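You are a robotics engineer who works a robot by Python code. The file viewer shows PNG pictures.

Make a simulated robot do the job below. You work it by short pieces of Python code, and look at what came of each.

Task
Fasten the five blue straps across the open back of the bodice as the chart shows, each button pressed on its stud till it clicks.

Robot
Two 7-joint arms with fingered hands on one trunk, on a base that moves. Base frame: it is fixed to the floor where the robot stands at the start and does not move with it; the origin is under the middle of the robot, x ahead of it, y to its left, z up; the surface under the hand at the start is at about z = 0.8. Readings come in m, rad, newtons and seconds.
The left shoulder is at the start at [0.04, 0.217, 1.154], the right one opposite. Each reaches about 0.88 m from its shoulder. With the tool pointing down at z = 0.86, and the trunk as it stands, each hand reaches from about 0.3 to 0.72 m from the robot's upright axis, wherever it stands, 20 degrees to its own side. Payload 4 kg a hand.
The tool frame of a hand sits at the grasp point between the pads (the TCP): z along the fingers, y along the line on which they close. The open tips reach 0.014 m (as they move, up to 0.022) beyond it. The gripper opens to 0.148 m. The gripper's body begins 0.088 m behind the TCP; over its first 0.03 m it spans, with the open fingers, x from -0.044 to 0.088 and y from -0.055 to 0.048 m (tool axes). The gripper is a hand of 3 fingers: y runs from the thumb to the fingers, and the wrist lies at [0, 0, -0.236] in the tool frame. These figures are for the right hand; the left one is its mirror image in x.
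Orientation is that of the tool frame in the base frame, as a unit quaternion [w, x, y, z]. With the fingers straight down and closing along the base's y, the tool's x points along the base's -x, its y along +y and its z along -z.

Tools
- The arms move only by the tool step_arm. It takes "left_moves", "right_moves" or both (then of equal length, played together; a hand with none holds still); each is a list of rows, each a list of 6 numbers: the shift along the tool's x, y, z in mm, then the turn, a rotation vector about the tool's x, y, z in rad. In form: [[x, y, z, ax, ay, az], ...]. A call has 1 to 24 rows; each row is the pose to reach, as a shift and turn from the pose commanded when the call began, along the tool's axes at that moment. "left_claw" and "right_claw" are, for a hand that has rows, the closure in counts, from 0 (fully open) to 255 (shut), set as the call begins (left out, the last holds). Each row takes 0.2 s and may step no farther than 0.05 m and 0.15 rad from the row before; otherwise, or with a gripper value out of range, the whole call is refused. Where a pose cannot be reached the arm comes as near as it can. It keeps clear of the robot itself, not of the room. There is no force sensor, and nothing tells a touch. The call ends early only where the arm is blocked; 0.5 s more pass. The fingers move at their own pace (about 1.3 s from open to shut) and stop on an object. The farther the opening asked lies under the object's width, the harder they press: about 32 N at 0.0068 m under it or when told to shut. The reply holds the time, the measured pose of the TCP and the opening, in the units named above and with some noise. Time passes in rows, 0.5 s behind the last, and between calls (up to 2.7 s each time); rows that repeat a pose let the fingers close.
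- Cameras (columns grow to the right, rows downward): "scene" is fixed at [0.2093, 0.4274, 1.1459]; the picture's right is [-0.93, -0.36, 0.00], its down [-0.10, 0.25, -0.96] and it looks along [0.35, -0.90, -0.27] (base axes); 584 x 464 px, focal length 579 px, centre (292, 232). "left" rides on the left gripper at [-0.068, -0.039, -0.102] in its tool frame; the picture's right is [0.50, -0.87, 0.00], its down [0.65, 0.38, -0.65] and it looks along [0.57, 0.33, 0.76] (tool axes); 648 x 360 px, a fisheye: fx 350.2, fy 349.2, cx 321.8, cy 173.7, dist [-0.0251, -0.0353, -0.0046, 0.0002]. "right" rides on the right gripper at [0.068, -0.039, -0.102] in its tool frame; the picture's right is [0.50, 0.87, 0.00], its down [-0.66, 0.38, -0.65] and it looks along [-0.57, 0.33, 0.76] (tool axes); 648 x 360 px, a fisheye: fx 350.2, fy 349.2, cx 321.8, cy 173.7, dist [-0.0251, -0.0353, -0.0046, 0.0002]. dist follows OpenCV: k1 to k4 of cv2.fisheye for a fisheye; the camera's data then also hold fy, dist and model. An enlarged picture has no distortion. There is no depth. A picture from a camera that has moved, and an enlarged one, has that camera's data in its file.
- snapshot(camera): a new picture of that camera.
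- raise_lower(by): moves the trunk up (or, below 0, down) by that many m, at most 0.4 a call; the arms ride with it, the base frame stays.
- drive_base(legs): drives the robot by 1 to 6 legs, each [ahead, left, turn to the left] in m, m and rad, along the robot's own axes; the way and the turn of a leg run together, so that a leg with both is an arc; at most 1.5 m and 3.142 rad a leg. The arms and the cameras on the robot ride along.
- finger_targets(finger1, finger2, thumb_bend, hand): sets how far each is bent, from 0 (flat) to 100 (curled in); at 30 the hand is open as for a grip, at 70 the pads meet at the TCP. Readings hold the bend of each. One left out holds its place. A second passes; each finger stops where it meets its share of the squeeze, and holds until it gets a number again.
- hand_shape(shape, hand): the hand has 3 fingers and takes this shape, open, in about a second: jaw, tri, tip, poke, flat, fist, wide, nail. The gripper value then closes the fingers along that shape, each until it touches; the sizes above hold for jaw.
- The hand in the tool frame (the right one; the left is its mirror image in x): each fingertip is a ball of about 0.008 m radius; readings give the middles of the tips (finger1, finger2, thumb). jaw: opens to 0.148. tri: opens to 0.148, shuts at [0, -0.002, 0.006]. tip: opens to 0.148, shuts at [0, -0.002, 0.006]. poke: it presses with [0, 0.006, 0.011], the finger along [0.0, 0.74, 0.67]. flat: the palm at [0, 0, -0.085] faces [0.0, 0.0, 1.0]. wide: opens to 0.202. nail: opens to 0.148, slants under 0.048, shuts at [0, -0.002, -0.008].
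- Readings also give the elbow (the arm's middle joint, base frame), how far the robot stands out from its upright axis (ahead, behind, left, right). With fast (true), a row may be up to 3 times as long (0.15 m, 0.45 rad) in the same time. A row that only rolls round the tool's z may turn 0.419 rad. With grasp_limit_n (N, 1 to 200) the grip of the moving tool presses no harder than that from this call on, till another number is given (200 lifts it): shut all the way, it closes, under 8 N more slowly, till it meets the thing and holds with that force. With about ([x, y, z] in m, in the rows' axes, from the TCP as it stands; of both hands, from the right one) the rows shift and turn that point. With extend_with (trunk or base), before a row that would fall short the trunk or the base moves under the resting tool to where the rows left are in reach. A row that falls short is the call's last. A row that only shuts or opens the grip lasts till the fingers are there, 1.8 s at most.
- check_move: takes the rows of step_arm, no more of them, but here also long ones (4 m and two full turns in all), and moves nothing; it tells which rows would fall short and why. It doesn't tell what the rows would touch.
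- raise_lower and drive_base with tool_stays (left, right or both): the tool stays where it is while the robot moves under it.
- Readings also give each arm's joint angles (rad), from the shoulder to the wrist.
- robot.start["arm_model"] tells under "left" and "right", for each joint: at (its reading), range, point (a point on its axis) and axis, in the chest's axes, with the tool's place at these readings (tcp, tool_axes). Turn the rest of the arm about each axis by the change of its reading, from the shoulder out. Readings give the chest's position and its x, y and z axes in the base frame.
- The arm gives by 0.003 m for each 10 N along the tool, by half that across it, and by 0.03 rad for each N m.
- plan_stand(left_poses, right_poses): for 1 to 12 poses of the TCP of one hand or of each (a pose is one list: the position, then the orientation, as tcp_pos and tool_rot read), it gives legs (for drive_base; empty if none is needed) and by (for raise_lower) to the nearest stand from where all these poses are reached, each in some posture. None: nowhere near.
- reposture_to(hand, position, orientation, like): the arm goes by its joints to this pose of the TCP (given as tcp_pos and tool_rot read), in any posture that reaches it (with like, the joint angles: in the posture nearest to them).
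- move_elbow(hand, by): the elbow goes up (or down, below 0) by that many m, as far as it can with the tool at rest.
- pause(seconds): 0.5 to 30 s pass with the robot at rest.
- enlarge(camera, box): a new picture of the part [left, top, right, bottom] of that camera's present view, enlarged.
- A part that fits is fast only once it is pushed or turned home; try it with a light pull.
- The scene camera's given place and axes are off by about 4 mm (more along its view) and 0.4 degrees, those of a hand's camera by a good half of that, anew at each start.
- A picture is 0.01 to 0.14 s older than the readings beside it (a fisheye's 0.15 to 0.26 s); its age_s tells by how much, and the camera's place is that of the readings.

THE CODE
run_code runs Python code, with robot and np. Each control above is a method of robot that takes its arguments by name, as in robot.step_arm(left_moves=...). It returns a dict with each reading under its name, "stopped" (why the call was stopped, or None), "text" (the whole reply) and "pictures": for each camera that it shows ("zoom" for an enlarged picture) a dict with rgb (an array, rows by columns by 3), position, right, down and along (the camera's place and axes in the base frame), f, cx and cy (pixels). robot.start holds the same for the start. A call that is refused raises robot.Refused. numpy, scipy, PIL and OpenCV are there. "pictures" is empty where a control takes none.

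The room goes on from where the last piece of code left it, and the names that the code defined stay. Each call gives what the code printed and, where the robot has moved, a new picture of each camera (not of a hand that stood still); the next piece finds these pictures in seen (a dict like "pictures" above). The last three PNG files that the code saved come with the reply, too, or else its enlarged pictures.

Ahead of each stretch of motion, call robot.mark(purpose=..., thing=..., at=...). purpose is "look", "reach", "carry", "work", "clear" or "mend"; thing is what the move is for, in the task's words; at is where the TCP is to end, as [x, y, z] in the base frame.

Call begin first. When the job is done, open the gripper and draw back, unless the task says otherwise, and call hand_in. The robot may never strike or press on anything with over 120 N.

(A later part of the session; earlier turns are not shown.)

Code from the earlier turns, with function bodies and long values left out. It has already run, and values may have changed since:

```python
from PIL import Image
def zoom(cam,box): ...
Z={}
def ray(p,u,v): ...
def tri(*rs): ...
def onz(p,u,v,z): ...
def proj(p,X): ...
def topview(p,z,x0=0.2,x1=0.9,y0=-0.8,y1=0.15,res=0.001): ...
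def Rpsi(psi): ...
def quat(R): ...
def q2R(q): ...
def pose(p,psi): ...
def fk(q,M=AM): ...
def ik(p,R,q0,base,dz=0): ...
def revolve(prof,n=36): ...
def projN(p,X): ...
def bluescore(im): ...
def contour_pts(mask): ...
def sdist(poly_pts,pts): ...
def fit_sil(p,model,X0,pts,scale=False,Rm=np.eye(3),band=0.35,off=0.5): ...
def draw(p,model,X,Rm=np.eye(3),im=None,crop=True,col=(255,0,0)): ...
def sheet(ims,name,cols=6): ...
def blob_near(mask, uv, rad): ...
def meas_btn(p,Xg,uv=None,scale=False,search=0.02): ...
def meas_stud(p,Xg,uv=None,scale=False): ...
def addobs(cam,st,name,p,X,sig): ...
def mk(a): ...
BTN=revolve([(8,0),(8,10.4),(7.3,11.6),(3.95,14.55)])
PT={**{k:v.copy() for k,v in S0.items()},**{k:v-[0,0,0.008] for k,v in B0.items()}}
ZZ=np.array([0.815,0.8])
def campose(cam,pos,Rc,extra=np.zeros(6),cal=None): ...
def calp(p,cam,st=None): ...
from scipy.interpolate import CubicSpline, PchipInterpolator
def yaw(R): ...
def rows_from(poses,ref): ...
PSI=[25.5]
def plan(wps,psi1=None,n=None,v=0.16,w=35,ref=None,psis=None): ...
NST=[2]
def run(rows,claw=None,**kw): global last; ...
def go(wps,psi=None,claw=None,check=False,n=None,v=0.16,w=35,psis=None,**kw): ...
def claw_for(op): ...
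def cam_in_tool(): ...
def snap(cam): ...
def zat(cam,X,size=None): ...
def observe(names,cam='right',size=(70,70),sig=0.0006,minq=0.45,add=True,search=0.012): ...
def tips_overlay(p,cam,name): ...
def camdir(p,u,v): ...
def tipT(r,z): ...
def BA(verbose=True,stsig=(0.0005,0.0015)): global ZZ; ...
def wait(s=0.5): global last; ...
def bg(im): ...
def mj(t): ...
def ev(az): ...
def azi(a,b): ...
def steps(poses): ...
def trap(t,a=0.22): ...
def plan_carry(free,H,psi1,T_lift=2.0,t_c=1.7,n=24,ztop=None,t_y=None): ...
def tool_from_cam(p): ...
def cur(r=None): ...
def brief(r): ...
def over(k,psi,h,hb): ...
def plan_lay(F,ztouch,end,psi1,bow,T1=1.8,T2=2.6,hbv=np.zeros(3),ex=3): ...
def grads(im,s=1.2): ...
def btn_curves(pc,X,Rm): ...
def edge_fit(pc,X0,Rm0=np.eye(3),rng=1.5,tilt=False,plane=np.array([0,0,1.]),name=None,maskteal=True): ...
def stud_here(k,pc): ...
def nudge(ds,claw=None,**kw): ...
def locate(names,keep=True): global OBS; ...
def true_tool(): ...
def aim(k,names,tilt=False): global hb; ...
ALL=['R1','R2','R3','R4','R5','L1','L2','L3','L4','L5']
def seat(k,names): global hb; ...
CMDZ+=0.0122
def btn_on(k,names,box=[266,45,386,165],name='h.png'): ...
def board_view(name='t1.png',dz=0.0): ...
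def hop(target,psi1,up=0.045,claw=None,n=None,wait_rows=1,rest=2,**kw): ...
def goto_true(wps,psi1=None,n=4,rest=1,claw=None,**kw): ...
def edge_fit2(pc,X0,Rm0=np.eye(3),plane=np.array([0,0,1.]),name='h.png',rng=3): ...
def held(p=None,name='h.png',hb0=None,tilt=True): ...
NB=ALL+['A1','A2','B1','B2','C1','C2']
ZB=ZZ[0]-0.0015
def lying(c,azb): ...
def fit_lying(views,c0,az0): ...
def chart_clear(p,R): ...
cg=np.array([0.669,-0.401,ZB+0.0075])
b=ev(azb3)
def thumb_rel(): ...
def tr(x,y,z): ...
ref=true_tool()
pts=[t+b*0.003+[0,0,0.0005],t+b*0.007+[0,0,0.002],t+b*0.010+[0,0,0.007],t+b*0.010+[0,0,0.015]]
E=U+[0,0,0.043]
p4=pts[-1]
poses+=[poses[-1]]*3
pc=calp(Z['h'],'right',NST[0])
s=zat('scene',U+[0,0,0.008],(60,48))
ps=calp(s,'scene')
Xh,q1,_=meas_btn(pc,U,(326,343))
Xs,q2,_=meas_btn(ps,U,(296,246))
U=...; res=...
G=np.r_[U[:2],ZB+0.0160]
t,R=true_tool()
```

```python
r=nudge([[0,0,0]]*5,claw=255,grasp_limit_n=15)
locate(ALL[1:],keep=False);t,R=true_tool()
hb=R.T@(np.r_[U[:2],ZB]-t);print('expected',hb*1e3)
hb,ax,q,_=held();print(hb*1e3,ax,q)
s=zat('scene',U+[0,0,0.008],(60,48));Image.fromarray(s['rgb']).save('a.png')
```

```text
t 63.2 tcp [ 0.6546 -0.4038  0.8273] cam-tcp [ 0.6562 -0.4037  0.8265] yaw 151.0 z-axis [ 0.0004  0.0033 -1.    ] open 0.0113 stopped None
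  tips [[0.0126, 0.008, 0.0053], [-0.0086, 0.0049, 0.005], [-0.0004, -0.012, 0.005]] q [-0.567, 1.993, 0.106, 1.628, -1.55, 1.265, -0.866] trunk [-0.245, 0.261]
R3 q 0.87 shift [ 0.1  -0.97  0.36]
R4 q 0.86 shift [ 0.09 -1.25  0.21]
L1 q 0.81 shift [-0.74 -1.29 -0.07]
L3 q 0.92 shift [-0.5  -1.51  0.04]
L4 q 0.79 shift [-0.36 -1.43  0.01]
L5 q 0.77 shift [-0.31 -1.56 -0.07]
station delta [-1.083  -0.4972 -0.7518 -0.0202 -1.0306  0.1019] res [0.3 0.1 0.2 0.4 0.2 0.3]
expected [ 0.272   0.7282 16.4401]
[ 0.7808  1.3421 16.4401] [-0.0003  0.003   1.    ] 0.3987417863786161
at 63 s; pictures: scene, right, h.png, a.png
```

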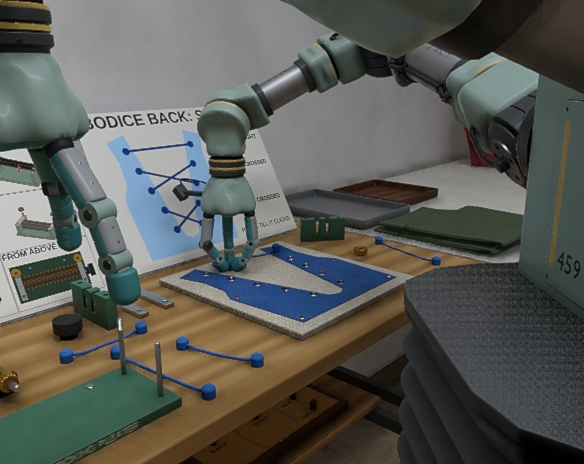

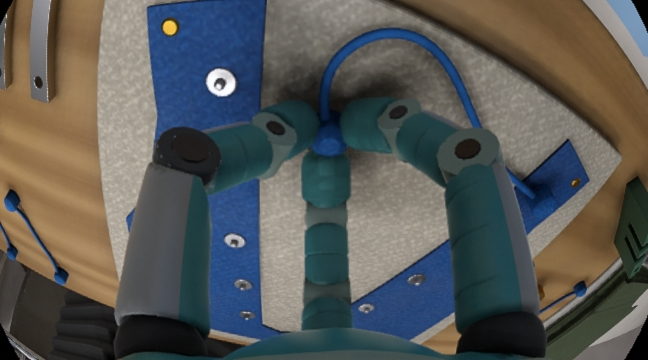

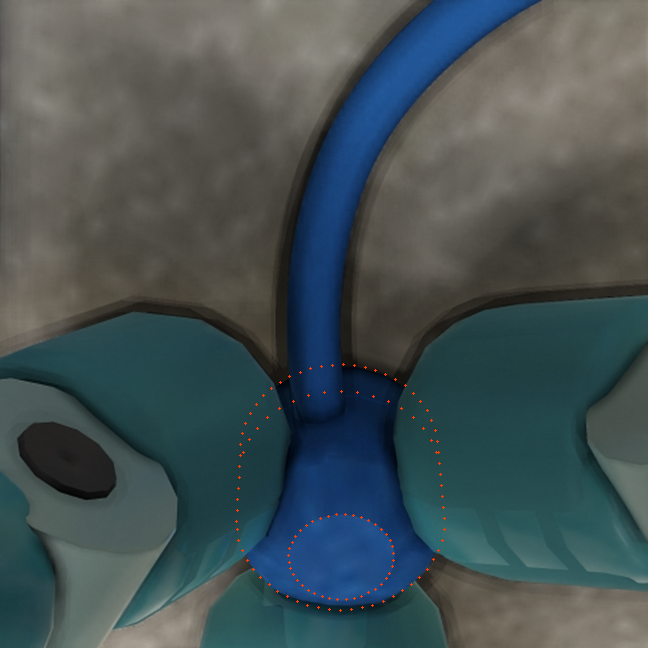

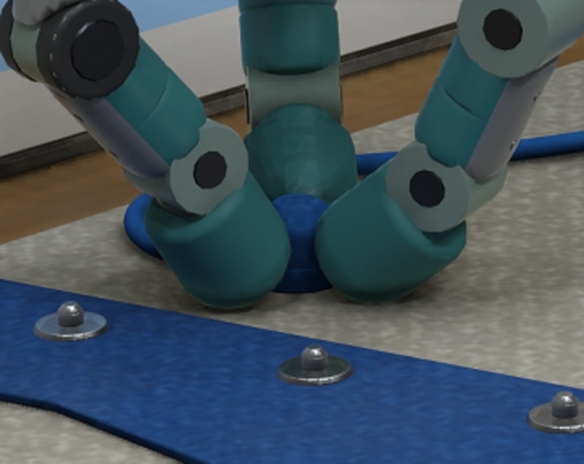

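```python
psi1=80
E=over('L1',psi1,0.024,hb);ref=true_tool();t=ref[0]
robot.mark(purpose='carry',thing='second button of the long strap',at=list(over('L1',psi1,0.0012,hb)))
poses=[];n=12
for i in range(1,n+1):
    a=0.5-0.5*np.cos(np.pi*np.clip((i-1)/(n-1),0,1));p=t+(E-t)*a;p[2]=t[2]+(E[2]-t[2])*np.sin(np.pi/2*min(1,i/6))**1.5
    poses.append((p,Rpsi(151+(psi1-151)*trap((i-1)/(n-1),0.2))))
poses+=[poses[-1]]*3;print(steps(poses))
r=run(rows_from(poses,ref));PSI[0]=psi1
d=aim('L1',NB)
```

```text
(np.float64(0.006950209622442369), np.float64(0.1408163373768158))
t 66.4 tcp [ 0.6784 -0.3634  0.8505] cam-tcp [ 0.6777 -0.3633  0.851 ] yaw 80.0 z-axis [-0.0006 -0.0005 -1.    ] open 0.0112 stopped None
  tips [[0.012, 0.007, 0.0047], [-0.0086, 0.0049, 0.005], [-0.0004, -0.012, 0.005]] q [-0.674, 2.108, 0.22, 1.574, -1.463, 1.279, 0.391] trunk [-0.245, 0.261]
R3 q 0.84 shift [-0.77  0.53  0.78]
R4 q 0.82 shift [-0.53  0.24  0.76]
R5 q 0.77 shift [-0.41  0.1   0.72]
L4 q 0.89 shift [-0.67 -0.22  0.68]
L5 q 0.78 shift [-0.57 -0.3   0.69]
A2 q 0.84 shift [-1.02 -0.47  0.51]
B1 q 0.90 shift [-1.29 -0.07  0.25]
C2 q 0.89 shift [-1.53 -0.17  0.09]
station delta [-1.5039 -0.3337 -0.522   0.5954  0.209  -0.7963] res [0.7 0.1 0.2 0.3 0.5 0.2 0.6 0.3]
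held [ 0.6691  1.1464 16.4401] axis [ 0.0077 -0.0194  0.9998] q 0.45 | true tool [ 0.6794 -0.3634  0.8511] | stud here [ 0.6788 -0.3616  0.8118] q 0.35 map [ 0.6787 -0.362   0.8118]
to stud (mm) [  0.5395   1.9066 -22.8993]
at 66 s; pictures: scene, right, h.png
```

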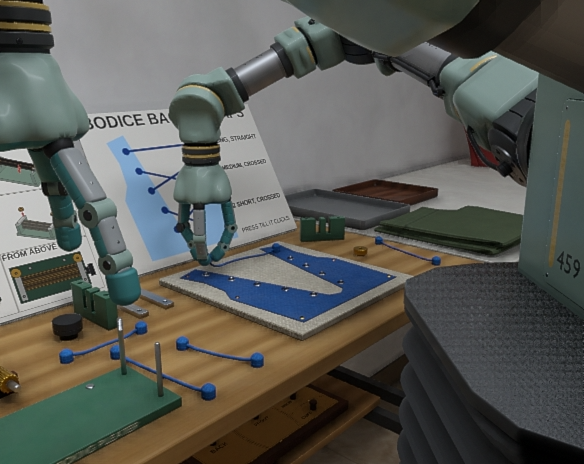

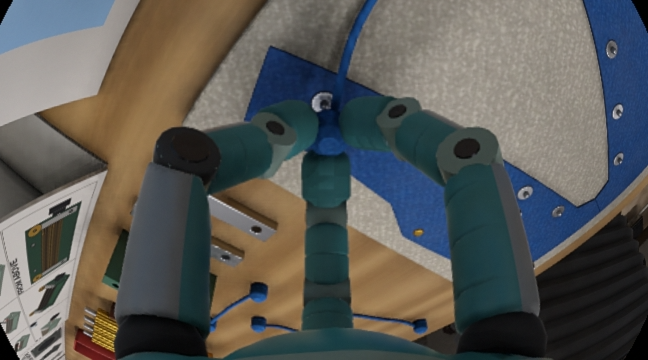

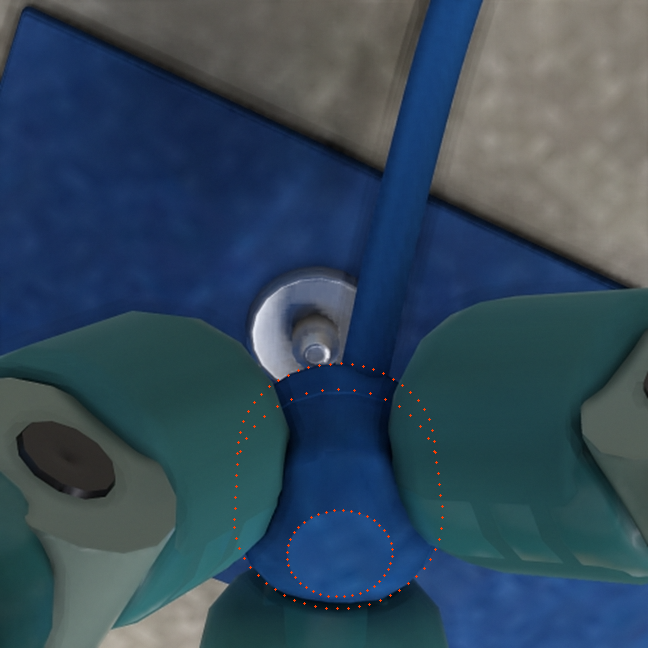

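```python
def press(k,d,over_=7.0,names=None):
    global CMDZ
    dx,dy=d[:2];zs=d[2]+1.2;CMDZ=true_tool()[0][2]+(zs-over_)*1e-3
    zz=[zs*0.2,zs*0.5,zs*0.75,zs+2.5,zs-0.5,zs-3.5,zs-over_,zs-over_,zs-over_]
    r=nudge([[dx,dy,z] for z in zz])
    seat(k,names or [n for n in NB if n!=k])
robot.mark(purpose='work',thing='button of the long strap on the top left stud',at=list(over('L1',80,0.0012,hb)))
press('L1',[0.65,2.1,d[2]])
```

```text
t 68.3 tcp [ 0.6791 -0.3612  0.8288] cam-tcp [ 0.6797 -0.3598  0.8289] yaw 79.9 z-axis [ 0.0044 -0.0017 -1.    ] open 0.0114 stopped None
  tips [[0.0131, 0.0069, 0.0054], [-0.0086, 0.0049, 0.005], [-0.0004, -0.012, 0.005]] q [-0.747, 2.105, 0.243, 1.569, -1.461, 1.213, 0.426] trunk [-0.245, 0.261]
R3 q 0.84 shift [-0.46  1.53  0.21]
R4 q 0.76 shift [-0.17  1.44  0.24]
R5 q 0.74 shift [-0.04  1.49  0.37]
L4 q 0.79 shift [0.27 1.2  0.42]
L5 q 0.74 shift [0.26 1.2  0.38]
C2 q 0.89 shift [0.25 0.26 0.45]
station delta [ 0.078  -0.959  -0.7014 -0.1902  0.7805 -1.6413] res [0.7 0.3 0.3 0.2 0.4 0.2]
held [ 0.8941  1.1856 16.4401] axis [0.0065 0.0097 0.9999] | true tool [ 0.6799 -0.3609  0.8288] cmd z 0.8224 | button-stud (mm) [0.0088 0.3567 0.5699]
at 68 s; pictures: scene, right, h.png, a.png
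```

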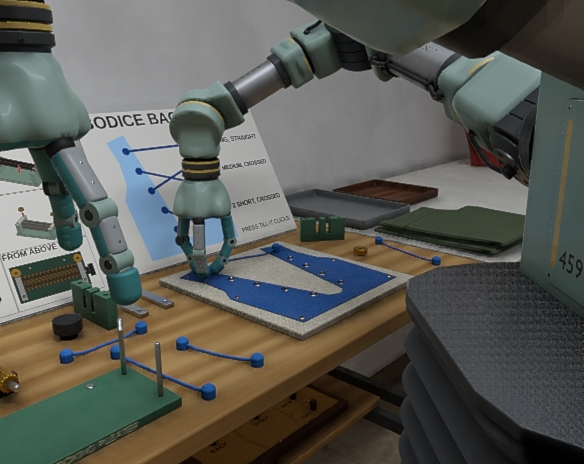

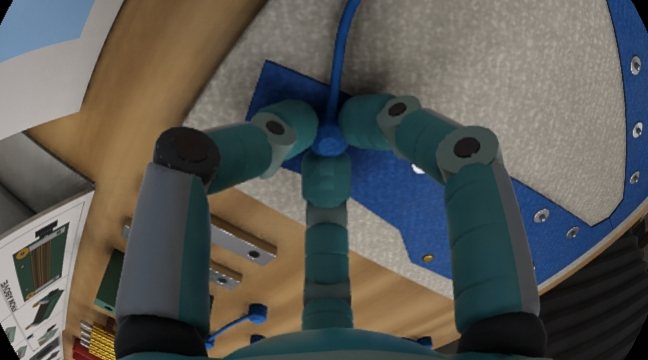

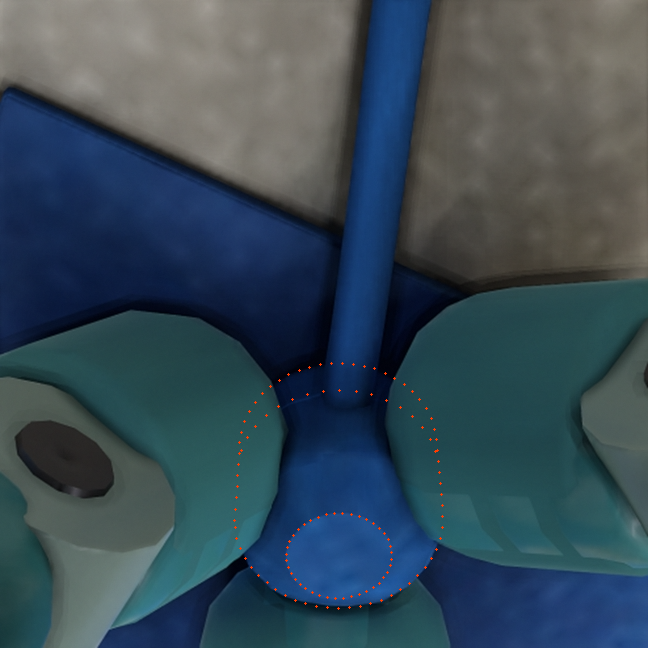

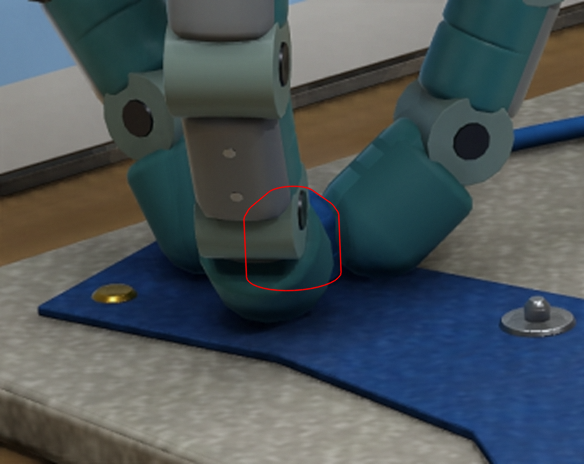

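```python
def pull(k,names=None,over_=7.0):
    global CMDZ
    r=nudge([[0,0,over_*0.6],[0,0,over_],[0,0,over_+2],[0,0,over_+3.7],[0,0,over_+3.7],[0,0,over_+3.7]],claw=255,grasp_limit_n=4);CMDZ+=(over_+3.7)*1e-3
    btn_on(k,names or [n for n in NB if n!=k])
    s=zat('scene',PT[k]+[0,0,0.008],(60,48));Image.fromarray(draw(calp(s,'scene'),BTN,PT[k]+[0,0,0.0012],crop=False)).save('a.png')
pull('L1')
```

```text
t 69.6 tcp [ 0.679  -0.3615  0.8319] cam-tcp [ 0.6796 -0.3623  0.8311] yaw 80.0 z-axis [-0.0009 -0.0017 -1.    ] open 0.0104 stopped None
  tips [[0.0126, 0.007, 0.0061], [-0.0114, 0.0062, 0.0053], [-0.0002, -0.0133, 0.0062]] q [-0.73, 2.105, 0.234, 1.573, -1.457, 1.225, 0.419] trunk [-0.245, 0.261]
R3 q 0.86 shift [-0.41 -0.41  0.66]
R4 q 0.77 shift [-0.33 -0.56  0.56]
R5 q 0.74 shift [-0.36 -0.52  0.61]
L4 q 0.78 shift [-0.48 -0.46  0.36]
L5 q 0.74 shift [-0.47 -0.55  0.45]
A2 q 0.61 shift [-0.52 -0.11  0.4 ]
C2 q 0.89 shift [-0.31 -0.06 -0.04]
station delta [-0.5651  0.1551  0.5659  0.1385 -0.2249 -1.2934] res [0.7 0.3 0.1 0.2 0.4 0.3 0.3]
true tool [ 0.68   -0.3616  0.8308] cmd z 0.8331 | off if seated (mm) [0.2674 0.2006] = lift of 0.12 mm q 0.50
at 70 s; pictures: scene, h.png, a.png
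```

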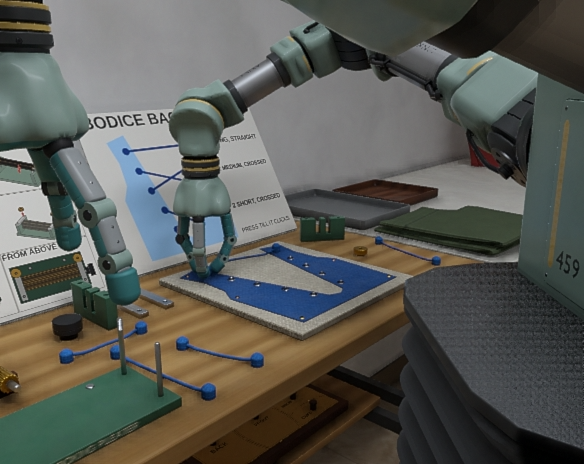

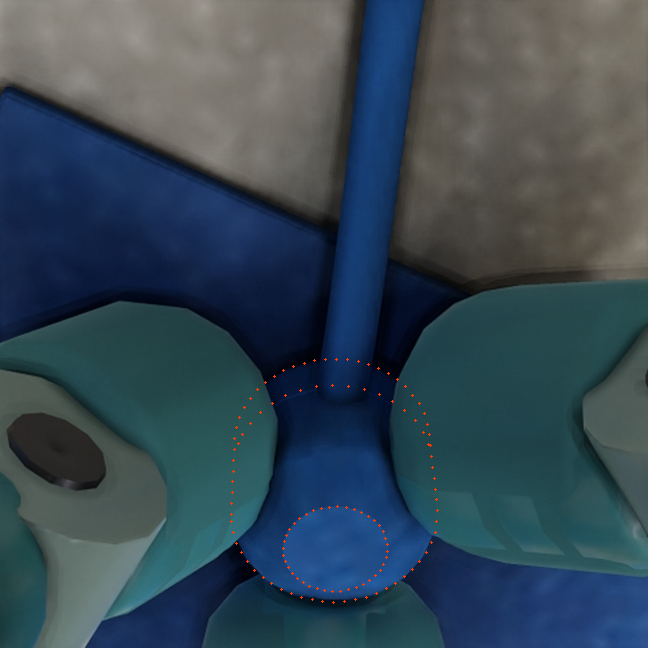

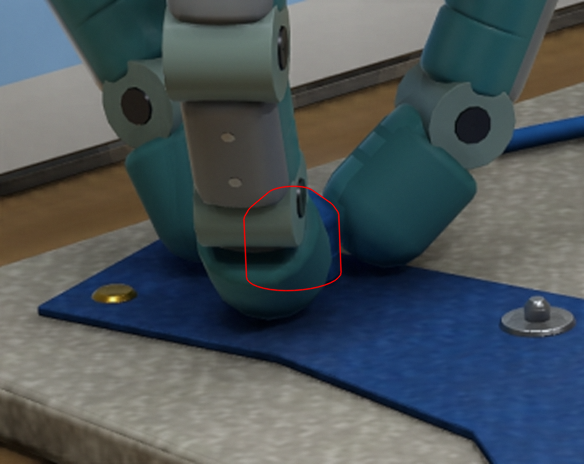

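```python
G=PT['E1']+[0,0,0.016]
robot.mark(purpose='reach',thing='button of the first medium strap',at=list(G))
r=hop(G+[0,0,0.028],55,up=0.05,claw=claw_for(0.032),rest=3,grasp_limit_n=200)
FREE=['R2','R3','R4','R5','L2','L3','L4','L5']
locate(FREE+['E2'],keep=False)
Z['h']=zoom('right',[246,20,406,180]);pc=calp(Z['h'],'right',NST[0]);Image.fromarray(Z['h']['rgb']).save('b.png')
s=board_view();Image.fromarray(s['rgb']).save('a.png')
Xh,q,_=meas_btn(pc,PT['E1']);o=pc['position'];U=o+(Xh-o)*(ZZ[1]-o[2])/(Xh[2]-o[2]);print(U,q,PT['E1'],true_tool()[0])
```

```text
steps (np.float64(0.039212300748829705), np.float64(0.03516950562463573)) 21
t 74.8 tcp [ 0.4629 -0.6864  0.8452] cam-tcp [ 0.4629 -0.6846  0.8439] yaw 55.3 z-axis [ 0.0005 -0.0037 -1.    ] open 0.0317 stopped None
  tips [[0.02, 0.0117, 0.0059], [-0.0211, 0.0121, 0.006], [0.0004, -0.0252, 0.0061]] q [0.628, 2.15, -1.377, 1.548, -1.321, 1.169, 0.009] trunk [-0.245, 0.261]
R2 q 0.76 shift [-1.34  0.05 -1.1 ]
R3 q 0.79 shift [-1.34 -0.13 -1.09]
station delta [-0.9     0.5069 -0.627  -0.9924 -1.1475  0.3912] res [0.2 0.1]
[ 0.4647 -0.6859  0.7981] 0.8735533421244208 [ 0.4644 -0.6853  0.7981] [ 0.464  -0.6846  0.8448]
at 75 s; pictures: scene, right, b.png, t1.png, a.png
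```

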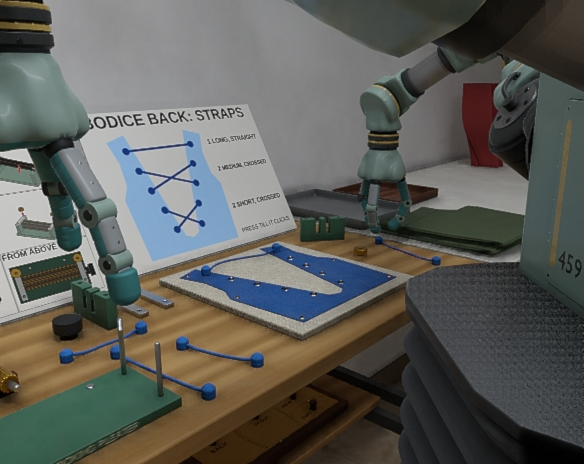

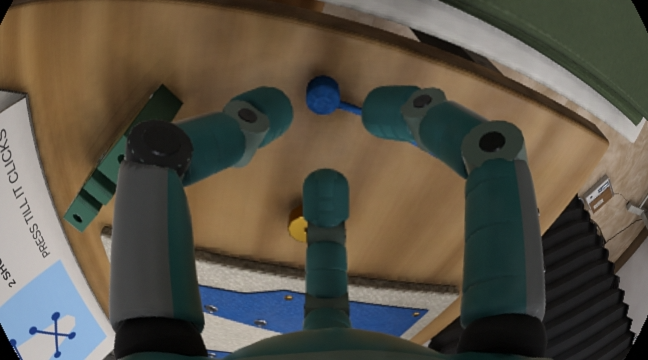

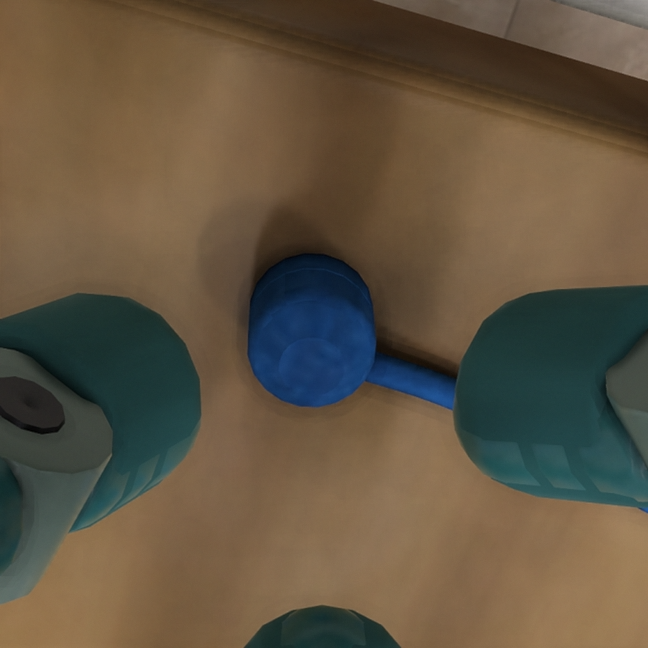

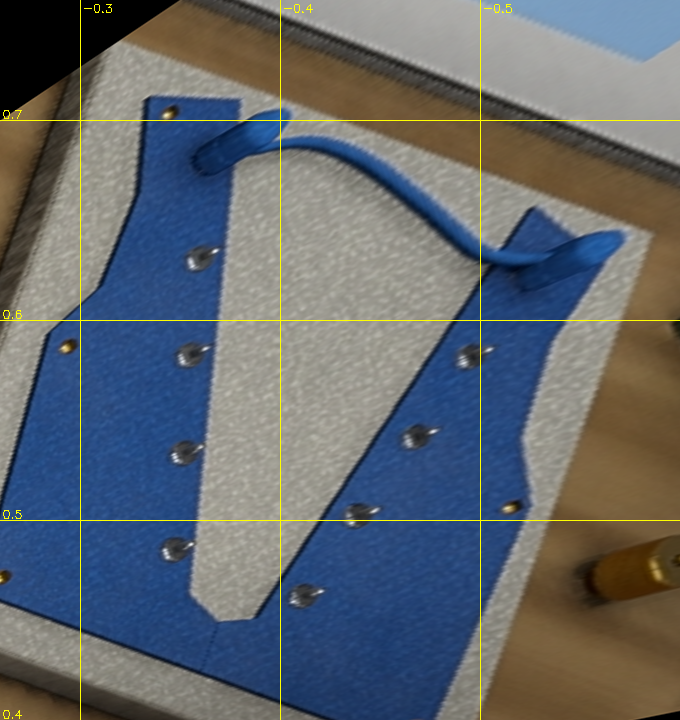

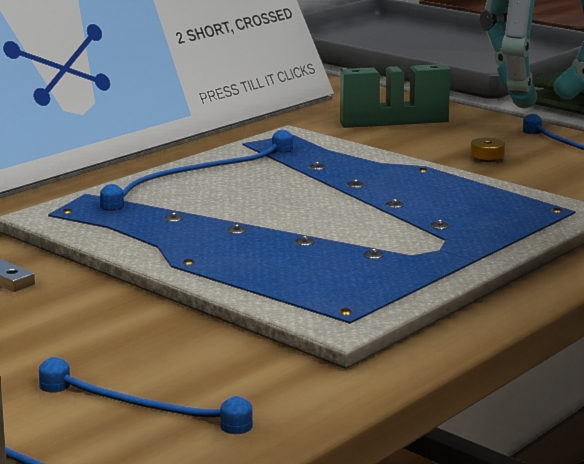

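```python
def grasp(U,psi,names,hz=0.0160,force=15,n=4):
    global hb
    G=np.array(U)+[0,0,hz]
    goto_true([G],psi,n=n,rest=1)
    nudge([[0,0,0]]*5,claw=255,grasp_limit_n=force)
    try: locate(names,keep=False)
    except Exception as e: print('no locate')
    t,R=true_tool();hb=R.T@(np.array(U)-t);print('expected',hb*1e3)
    hb[:2]=0;hb[2]=np.clip(hb[2],0.0158,0.0172)
    hb,ax,q,_=held();print('held',hb*1e3,ax,'q %.2f'%q)
    s=zat('scene',np.array(U)+[0,0,0.008],(60,48));Image.fromarray(s['rgb']).save('a.png')
grasp(U,55,FREE+['E2'])
```

```text
steps (np.float64(0.009755214666236689), np.float64(0.0023716164391779965))
t 76.8 tcp [ 0.4632 -0.6861  0.815 ] cam-tcp [ 0.4639 -0.685   0.8139] yaw 54.8 z-axis [-0.0012 -0.004  -1.    ] open 0.0324 stopped None
  tips [[0.02, 0.0117, 0.0059], [-0.0208, 0.0116, 0.0056], [0.0004, -0.0252, 0.0061]] q [0.646, 2.098, -1.436, 1.534, -1.319, 1.098, 0.047] trunk [-0.245, 0.261]
t 78.5 tcp [ 0.4649 -0.6862  0.8146] cam-tcp [ 0.4654 -0.687   0.8148] yaw 54.9 z-axis [-0.0007 -0.0058 -1.    ] open 0.0112 stopped None
  tips [[0.0104, 0.0084, 0.0048], [-0.0113, 0.0065, 0.0053], [0.0005, -0.0127, 0.0048]] q [0.644, 2.098, -1.436, 1.532, -1.319, 1.096, 0.047] trunk [-0.245, 0.261]
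E2 q 0.61 shift [-0.61 -0.59 -0.16]
station delta [-0.4561  0.4544  0.2305 -0.3135 -0.4758  0.3156] res [0.1]
expected [ 0.2215  1.4447 16.8935]
held [-0.4177  1.9126 16.8935] [-0.0125 -0.0193  0.9997] q 0.49
at 79 s; pictures: scene, right, h.png, a.png
```

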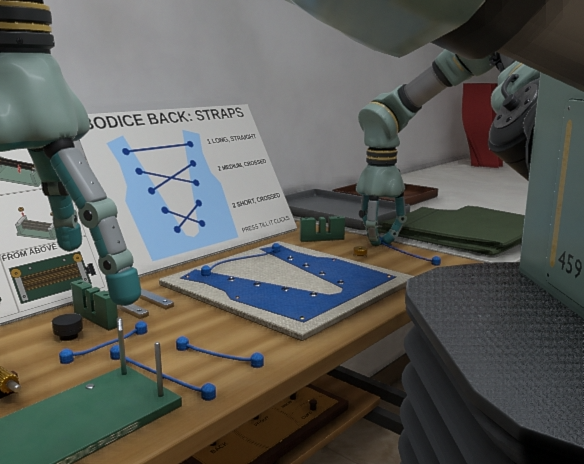

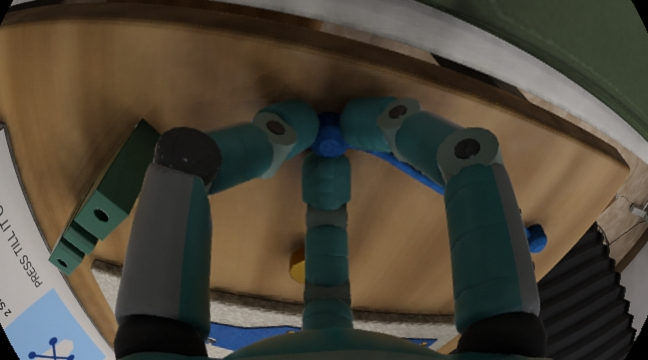

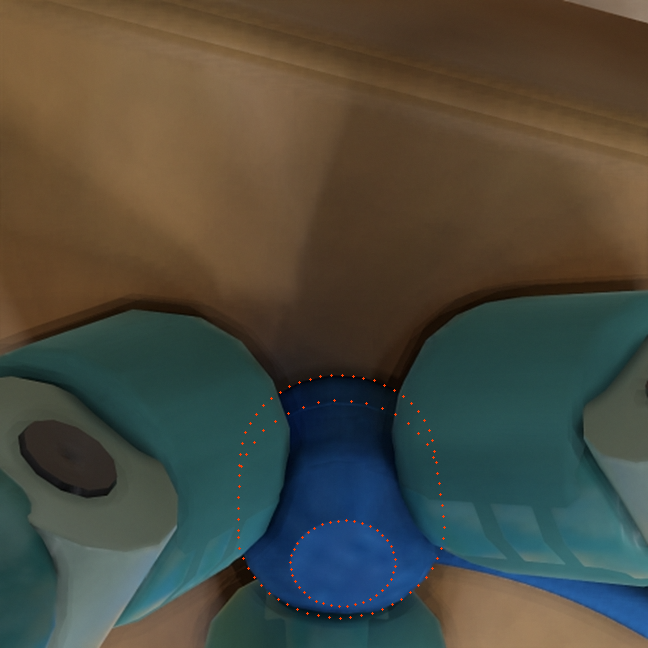

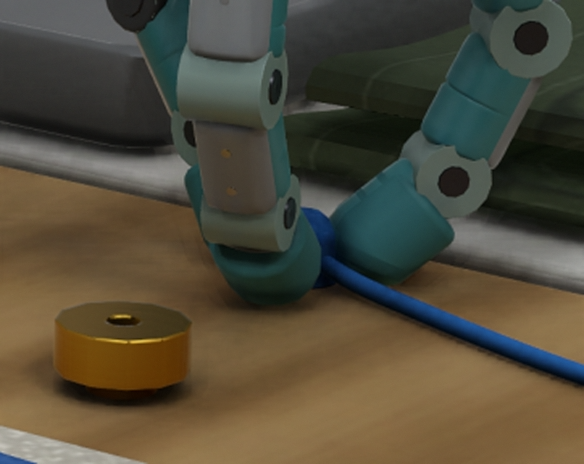

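```python
hb[2]=0.0166
S=np.array([0.643,-0.404,ZB]);LH=0.155
psi1=48;H=S+[0,0,LH+0.020]-Rpsi(psi1)@hb
poses=plan_carry(PT['E2'],H,psi1,T_lift=2.0,t_c=1.7,ztop=1.012);print(H,steps(poses))
rows=rows_from(poses,cur());ck=robot.check_move(right_moves=rows)['text'];print(ck)
if 'every row is in reach' in ck:
    robot.mark(purpose='carry',thing='first medium strap',at=list(over('R3',45,0.0012,hb)))
    r=run(rows);PSI[0]=psi1
    Image.fromarray(zoom('scene',[170,150,340,300])['rgb']).save('a.png')
```

```text
[ 0.6441 -0.4056  1.0019] (np.float64(0.04262693090737416), np.float64(0.008782263188095546))
every row is in reach
right fingertips at the last pose, as now bent (base frame): [[0.63, -0.409, 0.998], [0.646, -0.394, 0.998], [0.652, -0.414, 0.998]]
t 84.3 tcp [ 0.6449 -0.406   1.0012] cam-tcp [ 0.6436 -0.4055  1.0014] yaw 47.7 z-axis [ 0.0028  0.0073 -1.    ] open 0.0112 stopped None
  tips [[0.0119, 0.0065, 0.005], [-0.0102, 0.0055, 0.0052], [0.0005, -0.0127, 0.0048]] q [-0.211, 2.082, 0.147, 1.543, -1.628, 1.799, 0.665] trunk [-0.245, 0.261]
at 84 s; pictures: scene, right, a.png
```

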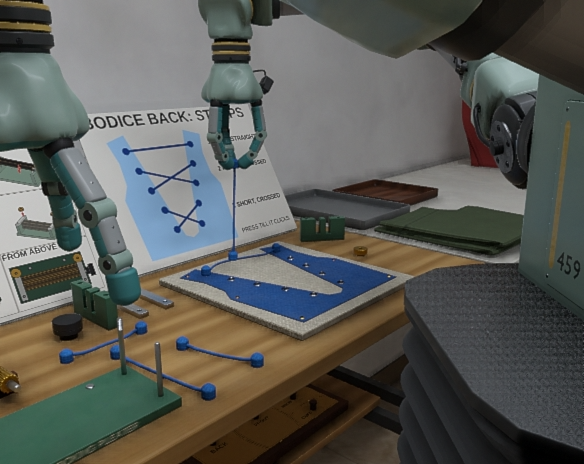

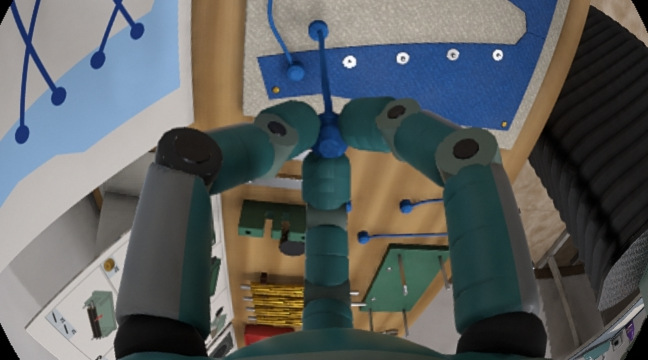

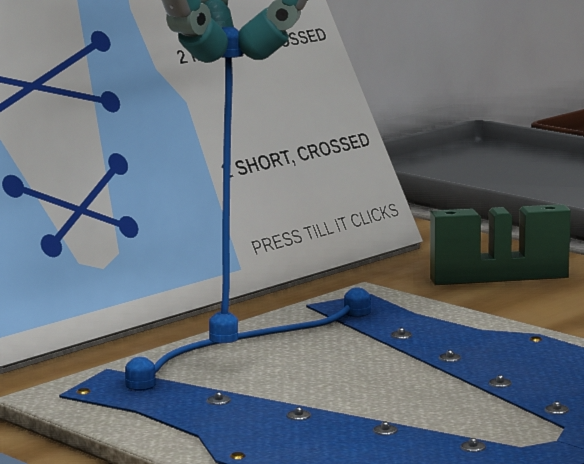

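```python
def hang(LH):
    locate(FREE,keep=False);t,R=true_tool();Xg=t+R@hb-[0,0,LH]
    ps=calp(zat('scene',Xg+[0,0,0.007],(60,48)),'scene');pc=calp(zat('right',Xg+[0,0,0.007],(80,80)),'right',NST[0])
    Xs,Rm,q1=edge_fit(ps,meas_btn(ps,Xg,search=0.02)[0],rng=2,name='a.png');Xh,q2,_=meas_btn(pc,Xg,search=0.02)
    Image.fromarray(draw(pc,BTN,Xh,crop=False)).save('b.png')
    X,res=tri(*[(p['position'],(x-p['position'])/np.linalg.norm(x-p['position'])) for p,x in((ps,Xs),(pc,Xh))])
    print('loose',X,res,'offset from plumb',(X-Xg)*1e3,'q',round(q1,2),round(q2,2));return X
Xl=hang(LH)
```

```text
L3 q 0.89 shift [0.38 0.75 0.27]
L4 q 0.89 shift [0.36 0.75 0.22]
station delta [ 0.1517 -0.5347 -0.2242  0.7321  0.2331 -0.0479] res [0.1 0. ]
loose [ 0.6462 -0.4029  0.8306] [0.55 0.55] offset from plumb [4.081  1.5457 1.0605] q 0.84 0.8
at 85 s; pictures: a.png, b.png
```

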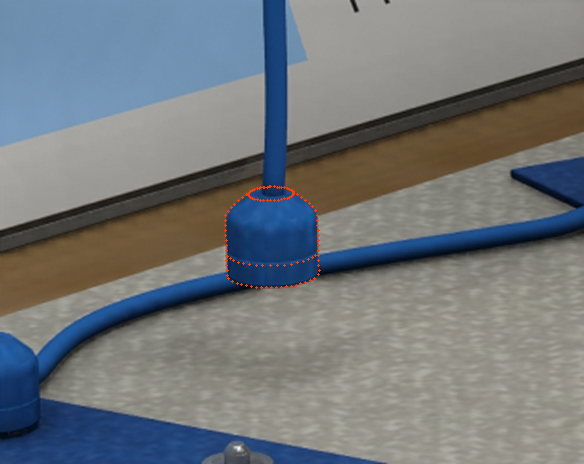

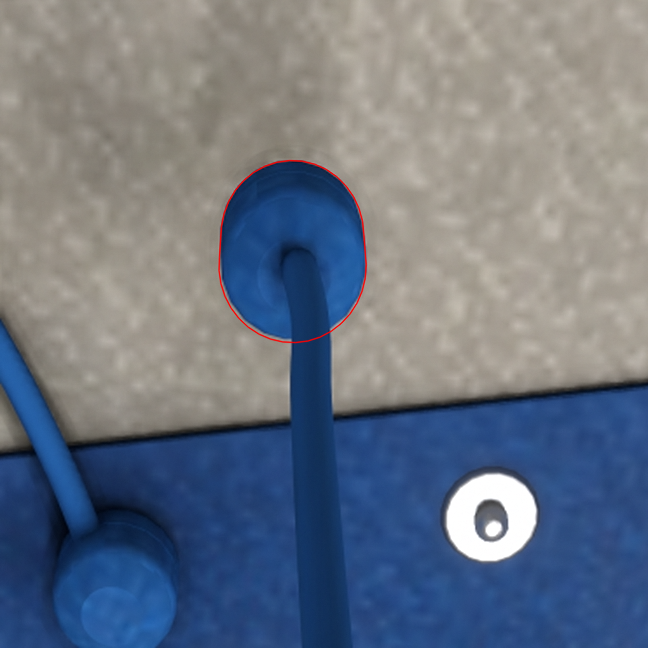

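```python
def lay(S,Xl,k,psi1,bow,T2=2.4):
    t,R=true_tool();c=cur()[0];ztouch=c[2]-(Xl[2]-S[2])
    off=c-t
    poses=plan_lay(S+np.r_[off[:2],0],ztouch,over(k,psi1,0.024,hb)+off,psi1,bow,T1=1.0,T2=T2,hbv=hb,ex=1)
    poses+=[poses[-1]]*3;print(steps(poses),len(poses))
    run(rows_from(poses,cur()));PSI[0]=psi1
lay(S,Xl,'R3',45,0.035*ev(301.5))
d=aim('R3',FREE+['A1','A2','B1','B2','C1','C2'])
s=board_view();Image.fromarray(s['rgb']).save('a.png')
```

```text
(np.float64(0.024755730396356836), np.float64(0.006156767451982576)) 20
t 89.8 tcp [ 0.5419 -0.4673  0.855 ] cam-tcp [ 0.5424 -0.4684  0.8545] yaw 45.2 z-axis [-0.0061 -0.0017 -1.    ] open 0.0113 stopped None
  tips [[0.0119, 0.0065, 0.005], [-0.0102, 0.0055, 0.0052], [0.0005, -0.0127, 0.0048]] q [0.52, 1.927, -0.791, 1.97, -1.792, 1.47, 0.946] trunk [-0.245, 0.261]
R2 q 0.88 shift [0.46 0.15 0.23]
L2 q 0.90 shift [0.22 0.02 0.18]
L4 q 0.91 shift [0.32 0.11 0.17]
A2 q 0.82 shift [0.34 0.17 0.2 ]
station delta [ 0.4845 -0.2912 -0.0628  0.0444 -0.573  -0.0012] res [0.4 0.3 0.3 0.3]
held [-0.1714  1.6493 16.6   ] axis [-0.0101 -0.007   0.9999] q 0.44 | true tool [ 0.542  -0.4685  0.8544] | stud here [ 0.5411 -0.466   0.8118] q 0.60 map [ 0.5412 -0.4661  0.8118]
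to stud (mm) [  0.2295   1.2749 -26.0407]
at 90 s; pictures: scene, right, h.png, t1.png, a.png
```

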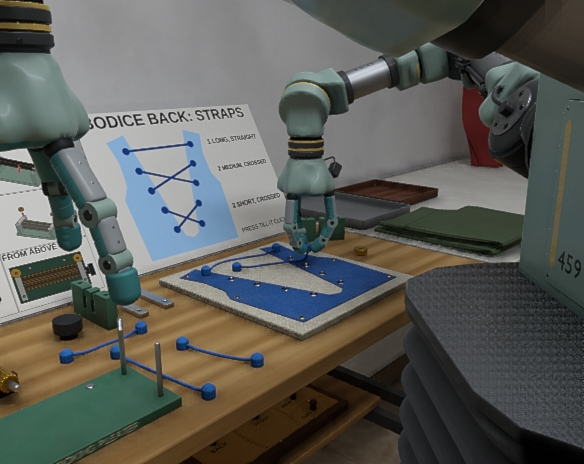

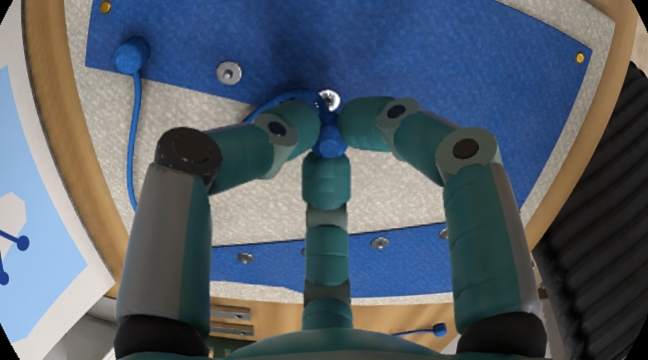

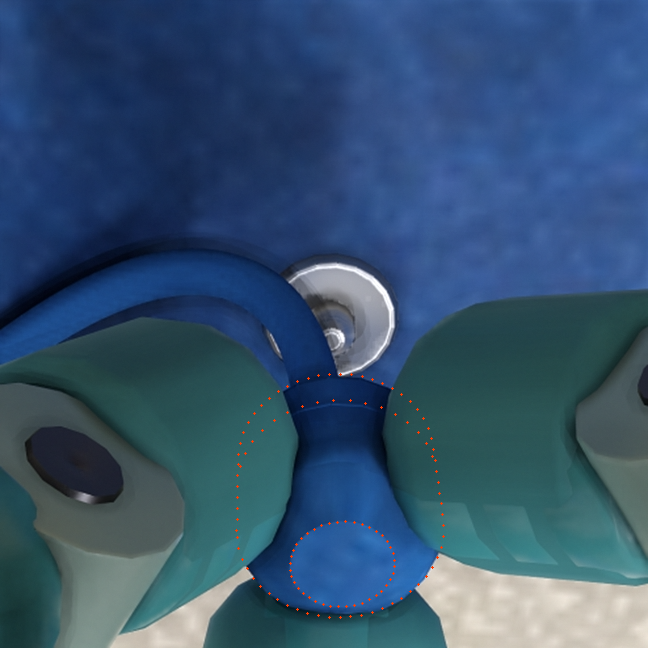

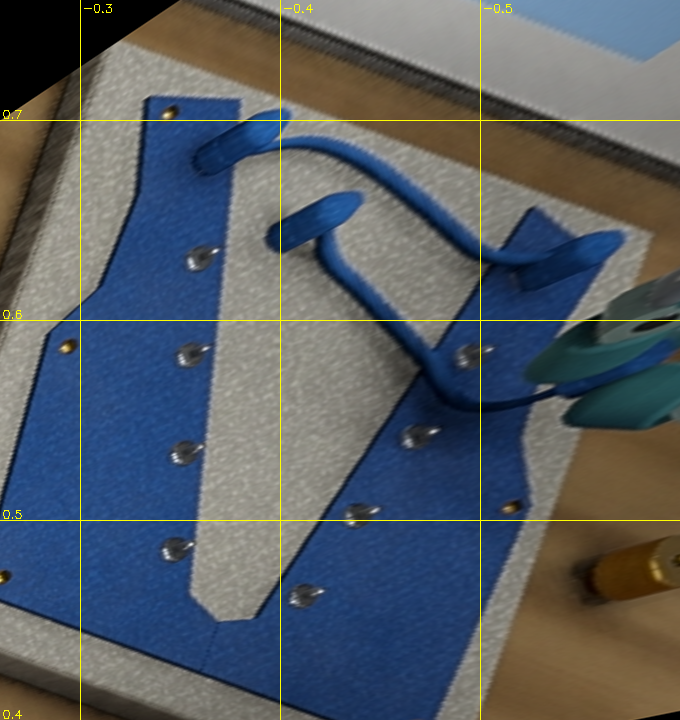

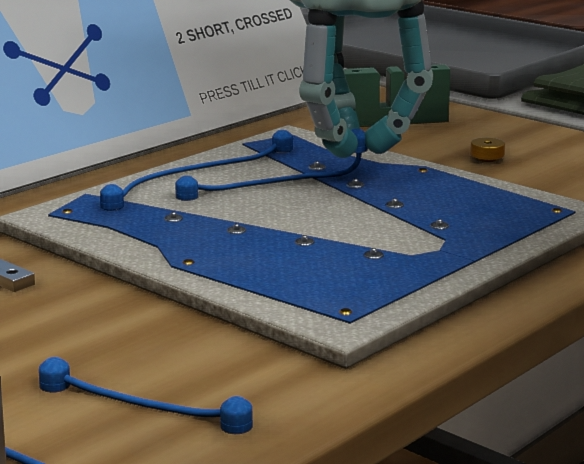

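```python
s=zat('scene',PT['R3']+[0.01,0,0.015],(70,56));Image.fromarray(s['rgb']).save('a.png');ps=calp(s,'scene')
Z['h']=zoom('right',[220,40,380,200]);pc=calp(Z['h'],'right',NST[0]);Image.fromarray(Z['h']['rgb']).save('b.png')
```

```text
at 90 s; pictures: a.png, b.png
```

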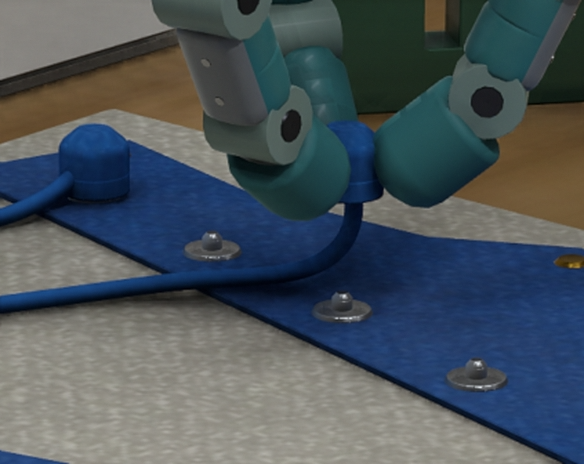

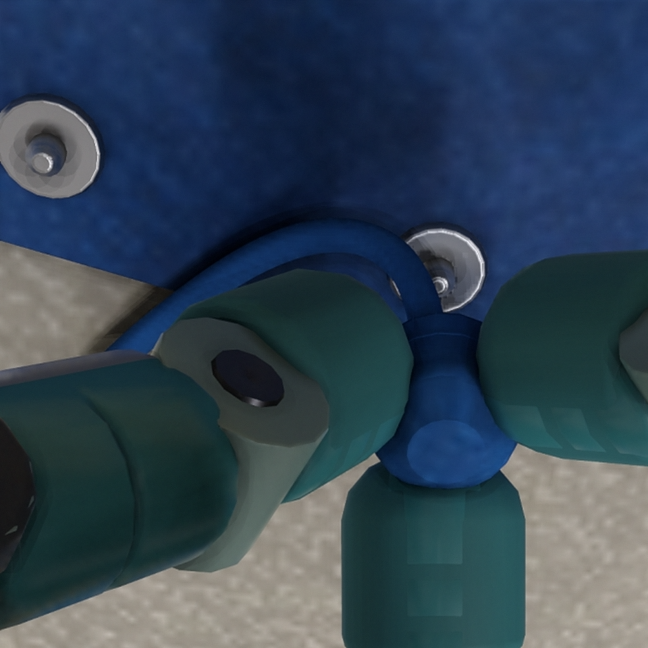

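```python
cs=CubicSpline(np.arange(8),np.array([(352,205),(349,230),(335,255),(305,270),(260,276),(200,280),(100,292),(0,303)],float))(np.linspace(0,7,300))
for uv in [(422,310),(410,270),(380,243),(335,235),(280,248),(220,282),(170,315),(130,345)]:
    o=min((tri(ray(pc,*uv),ray(ps,*q)) for q in cs),key=lambda o:o[1][0]);print(np.round((o[0]-PT['R3'])*1e3,1),'az %.0f'%(azi(PT['R3'],o[0])%360),o[1])
r=goto_true([over('R3',5,0.012,hb)],5,n=7,rest=3)
d=aim('R3',FREE+['A1','A2','B1','B2','C1','C2'])
s=zat('scene',PT['R3']+[0.01,0,0.015],(70,56));Image.fromarray(s['rgb']).save('a.png')
```

```text
[ 0.4 -6.6 20.8] az 273 [0. 0.]
[ 1.4 -8.9 15.8] az 279 [0.34 0.34]
[  3.1 -14.1  17.7] az 282 [0. 0.]
[  9.8 -10.6   5.9] az 313 [0.01 0.01]
[17.3 -9.5  3.6] az 331 [0.04 0.04]
[26.2 -6.6  2.7] az 346 [0.04 0.04]
[34.1 -3.6  2. ] az 354 [0.05 0.05]
[41.1 -0.3  1.2] az 360 [0. 0.]
steps (np.float64(0.0027404390554760017), np.float64(0.13645155214823898))
t 91.9 tcp [ 0.5407 -0.4671  0.8402] cam-tcp [ 0.5401 -0.4678  0.8396] yaw 4.9 z-axis [-0.005  -0.0001 -1.    ] open 0.0115 stopped None
  tips [[0.0119, 0.0065, 0.005], [-0.0102, 0.0055, 0.0052], [0.0005, -0.0127, 0.0048]] q [0.585, 1.895, -0.86, 1.977, -1.836, 1.47, 1.665] trunk [-0.245, 0.261]
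R4 q 0.86 shift [-0.12 -0.25 -0.17]
R5 q 0.73 shift [-0.03 -0.28 -0.22]
L2 q 0.84 shift [-0.08 -0.37 -0.53]
L3 q 0.84 shift [ 0.04 -0.39 -0.44]
L5 q 0.88 shift [ 0.07 -0.33 -0.42]
A2 q 0.74 shift [ 0.33 -0.22 -0.67]
B2 q 0.64 shift [ 0.37 -0.21 -0.7 ]
station delta [-0.044   0.3384 -0.2591 -0.6531  0.9876 -0.695 ] res [0.3 0.2 0.2 0.4 0.3 0.1 0.1]
held [-0.244   1.5856 16.6   ] axis [-0.0144  0.0028  0.9999] q 0.41 | true tool [ 0.5402 -0.4676  0.84  ] | stud here [ 0.5409 -0.4659  0.8118] q 0.26 map [ 0.5412 -0.4661  0.8118]
to stud (mm) [  0.9492  -0.1497 -11.6769]
at 92 s; pictures: scene, right, h.png, a.png
```

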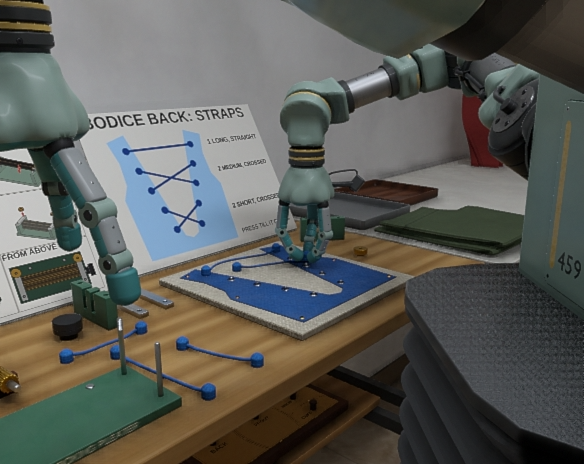

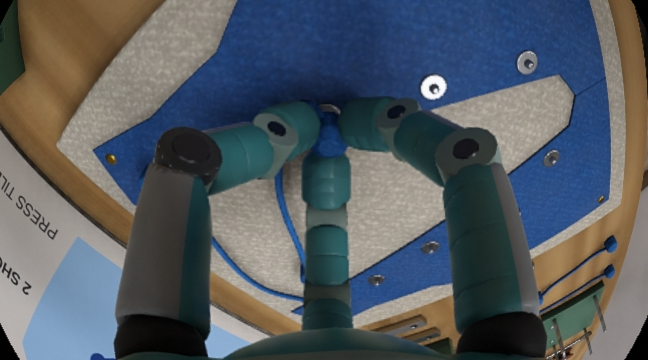

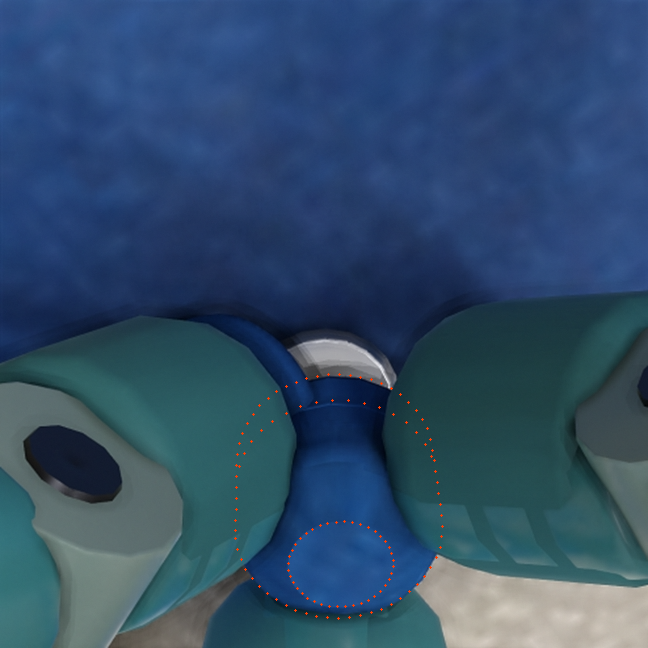

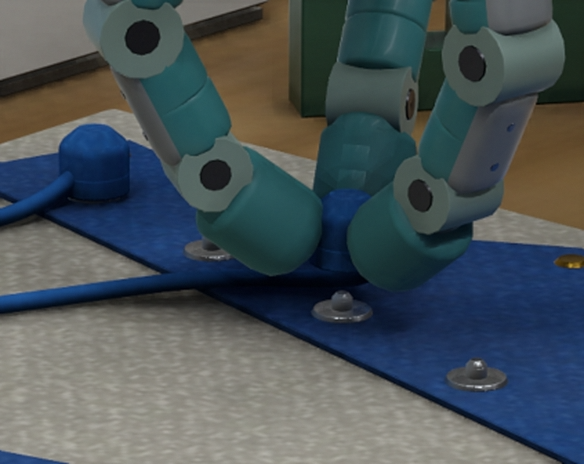

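```python
ref=true_tool();n=10
poses=[(over('R3',5+70*trap(i/n,0.15),0.0117-0.001*i/n,hb),Rpsi(5+70*trap(i/n,0.15))) for i in range(1,n+1)];poses+=[poses[-1]]*3
print(steps(poses));r=run(rows_from(poses,ref));PSI[0]=75
d=aim('R3',FREE+['A1','A2','B1','B2','C1','C2'])
s=zat('scene',PT['R3']+[0.01,0,0.015],(70,56));Image.fromarray(s['rgb']).save('a.png')
```

```text
(np.float64(0.0011053343954475438), np.float64(0.14373299722306254))
t 94.6 tcp [ 0.5429 -0.4679  0.8389] cam-tcp [ 0.5441 -0.4665  0.8378] yaw 75.0 z-axis [ 0.0052  0.0011 -1.    ] open 0.0115 stopped None
  tips [[0.0119, 0.0065, 0.005], [-0.0102, 0.0055, 0.0052], [0.0005, -0.0127, 0.0048]] q [0.494, 1.916, -0.806, 1.976, -1.796, 1.408, 0.463] trunk [-0.245, 0.261]
R2 q 0.84 shift [-0.67  0.15 -0.02]
R4 q 0.93 shift [-0.31 -0.36 -0.13]
R5 q 0.89 shift [-0.17 -0.38 -0.25]
L3 q 0.83 shift [-0.72 -0.12 -0.27]
L4 q 0.84 shift [-0.62 -0.26 -0.22]
L5 q 0.87 shift [-0.52 -0.42 -0.31]
A1 q 0.69 shift [-0.54 -0.   -0.1 ]
station delta [-0.7938  0.2176 -0.7844  0.4741  1.4018  1.66  ] res [0.7 0.5 0.2 0.2 0.2 0.5 0.7]
held [-0.5287  1.7643 16.6   ] axis [-0.0089 -0.0342  0.9994] q 0.45 | true tool [ 0.5447 -0.4667  0.8385] | stud here [ 0.5417 -0.4654  0.8118] q 0.21 map [ 0.5412 -0.4661  0.8118]
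to stud (mm) [ -2.0559  -0.4294 -10.1153]
at 95 s; pictures: scene, right, h.png, a.png
```

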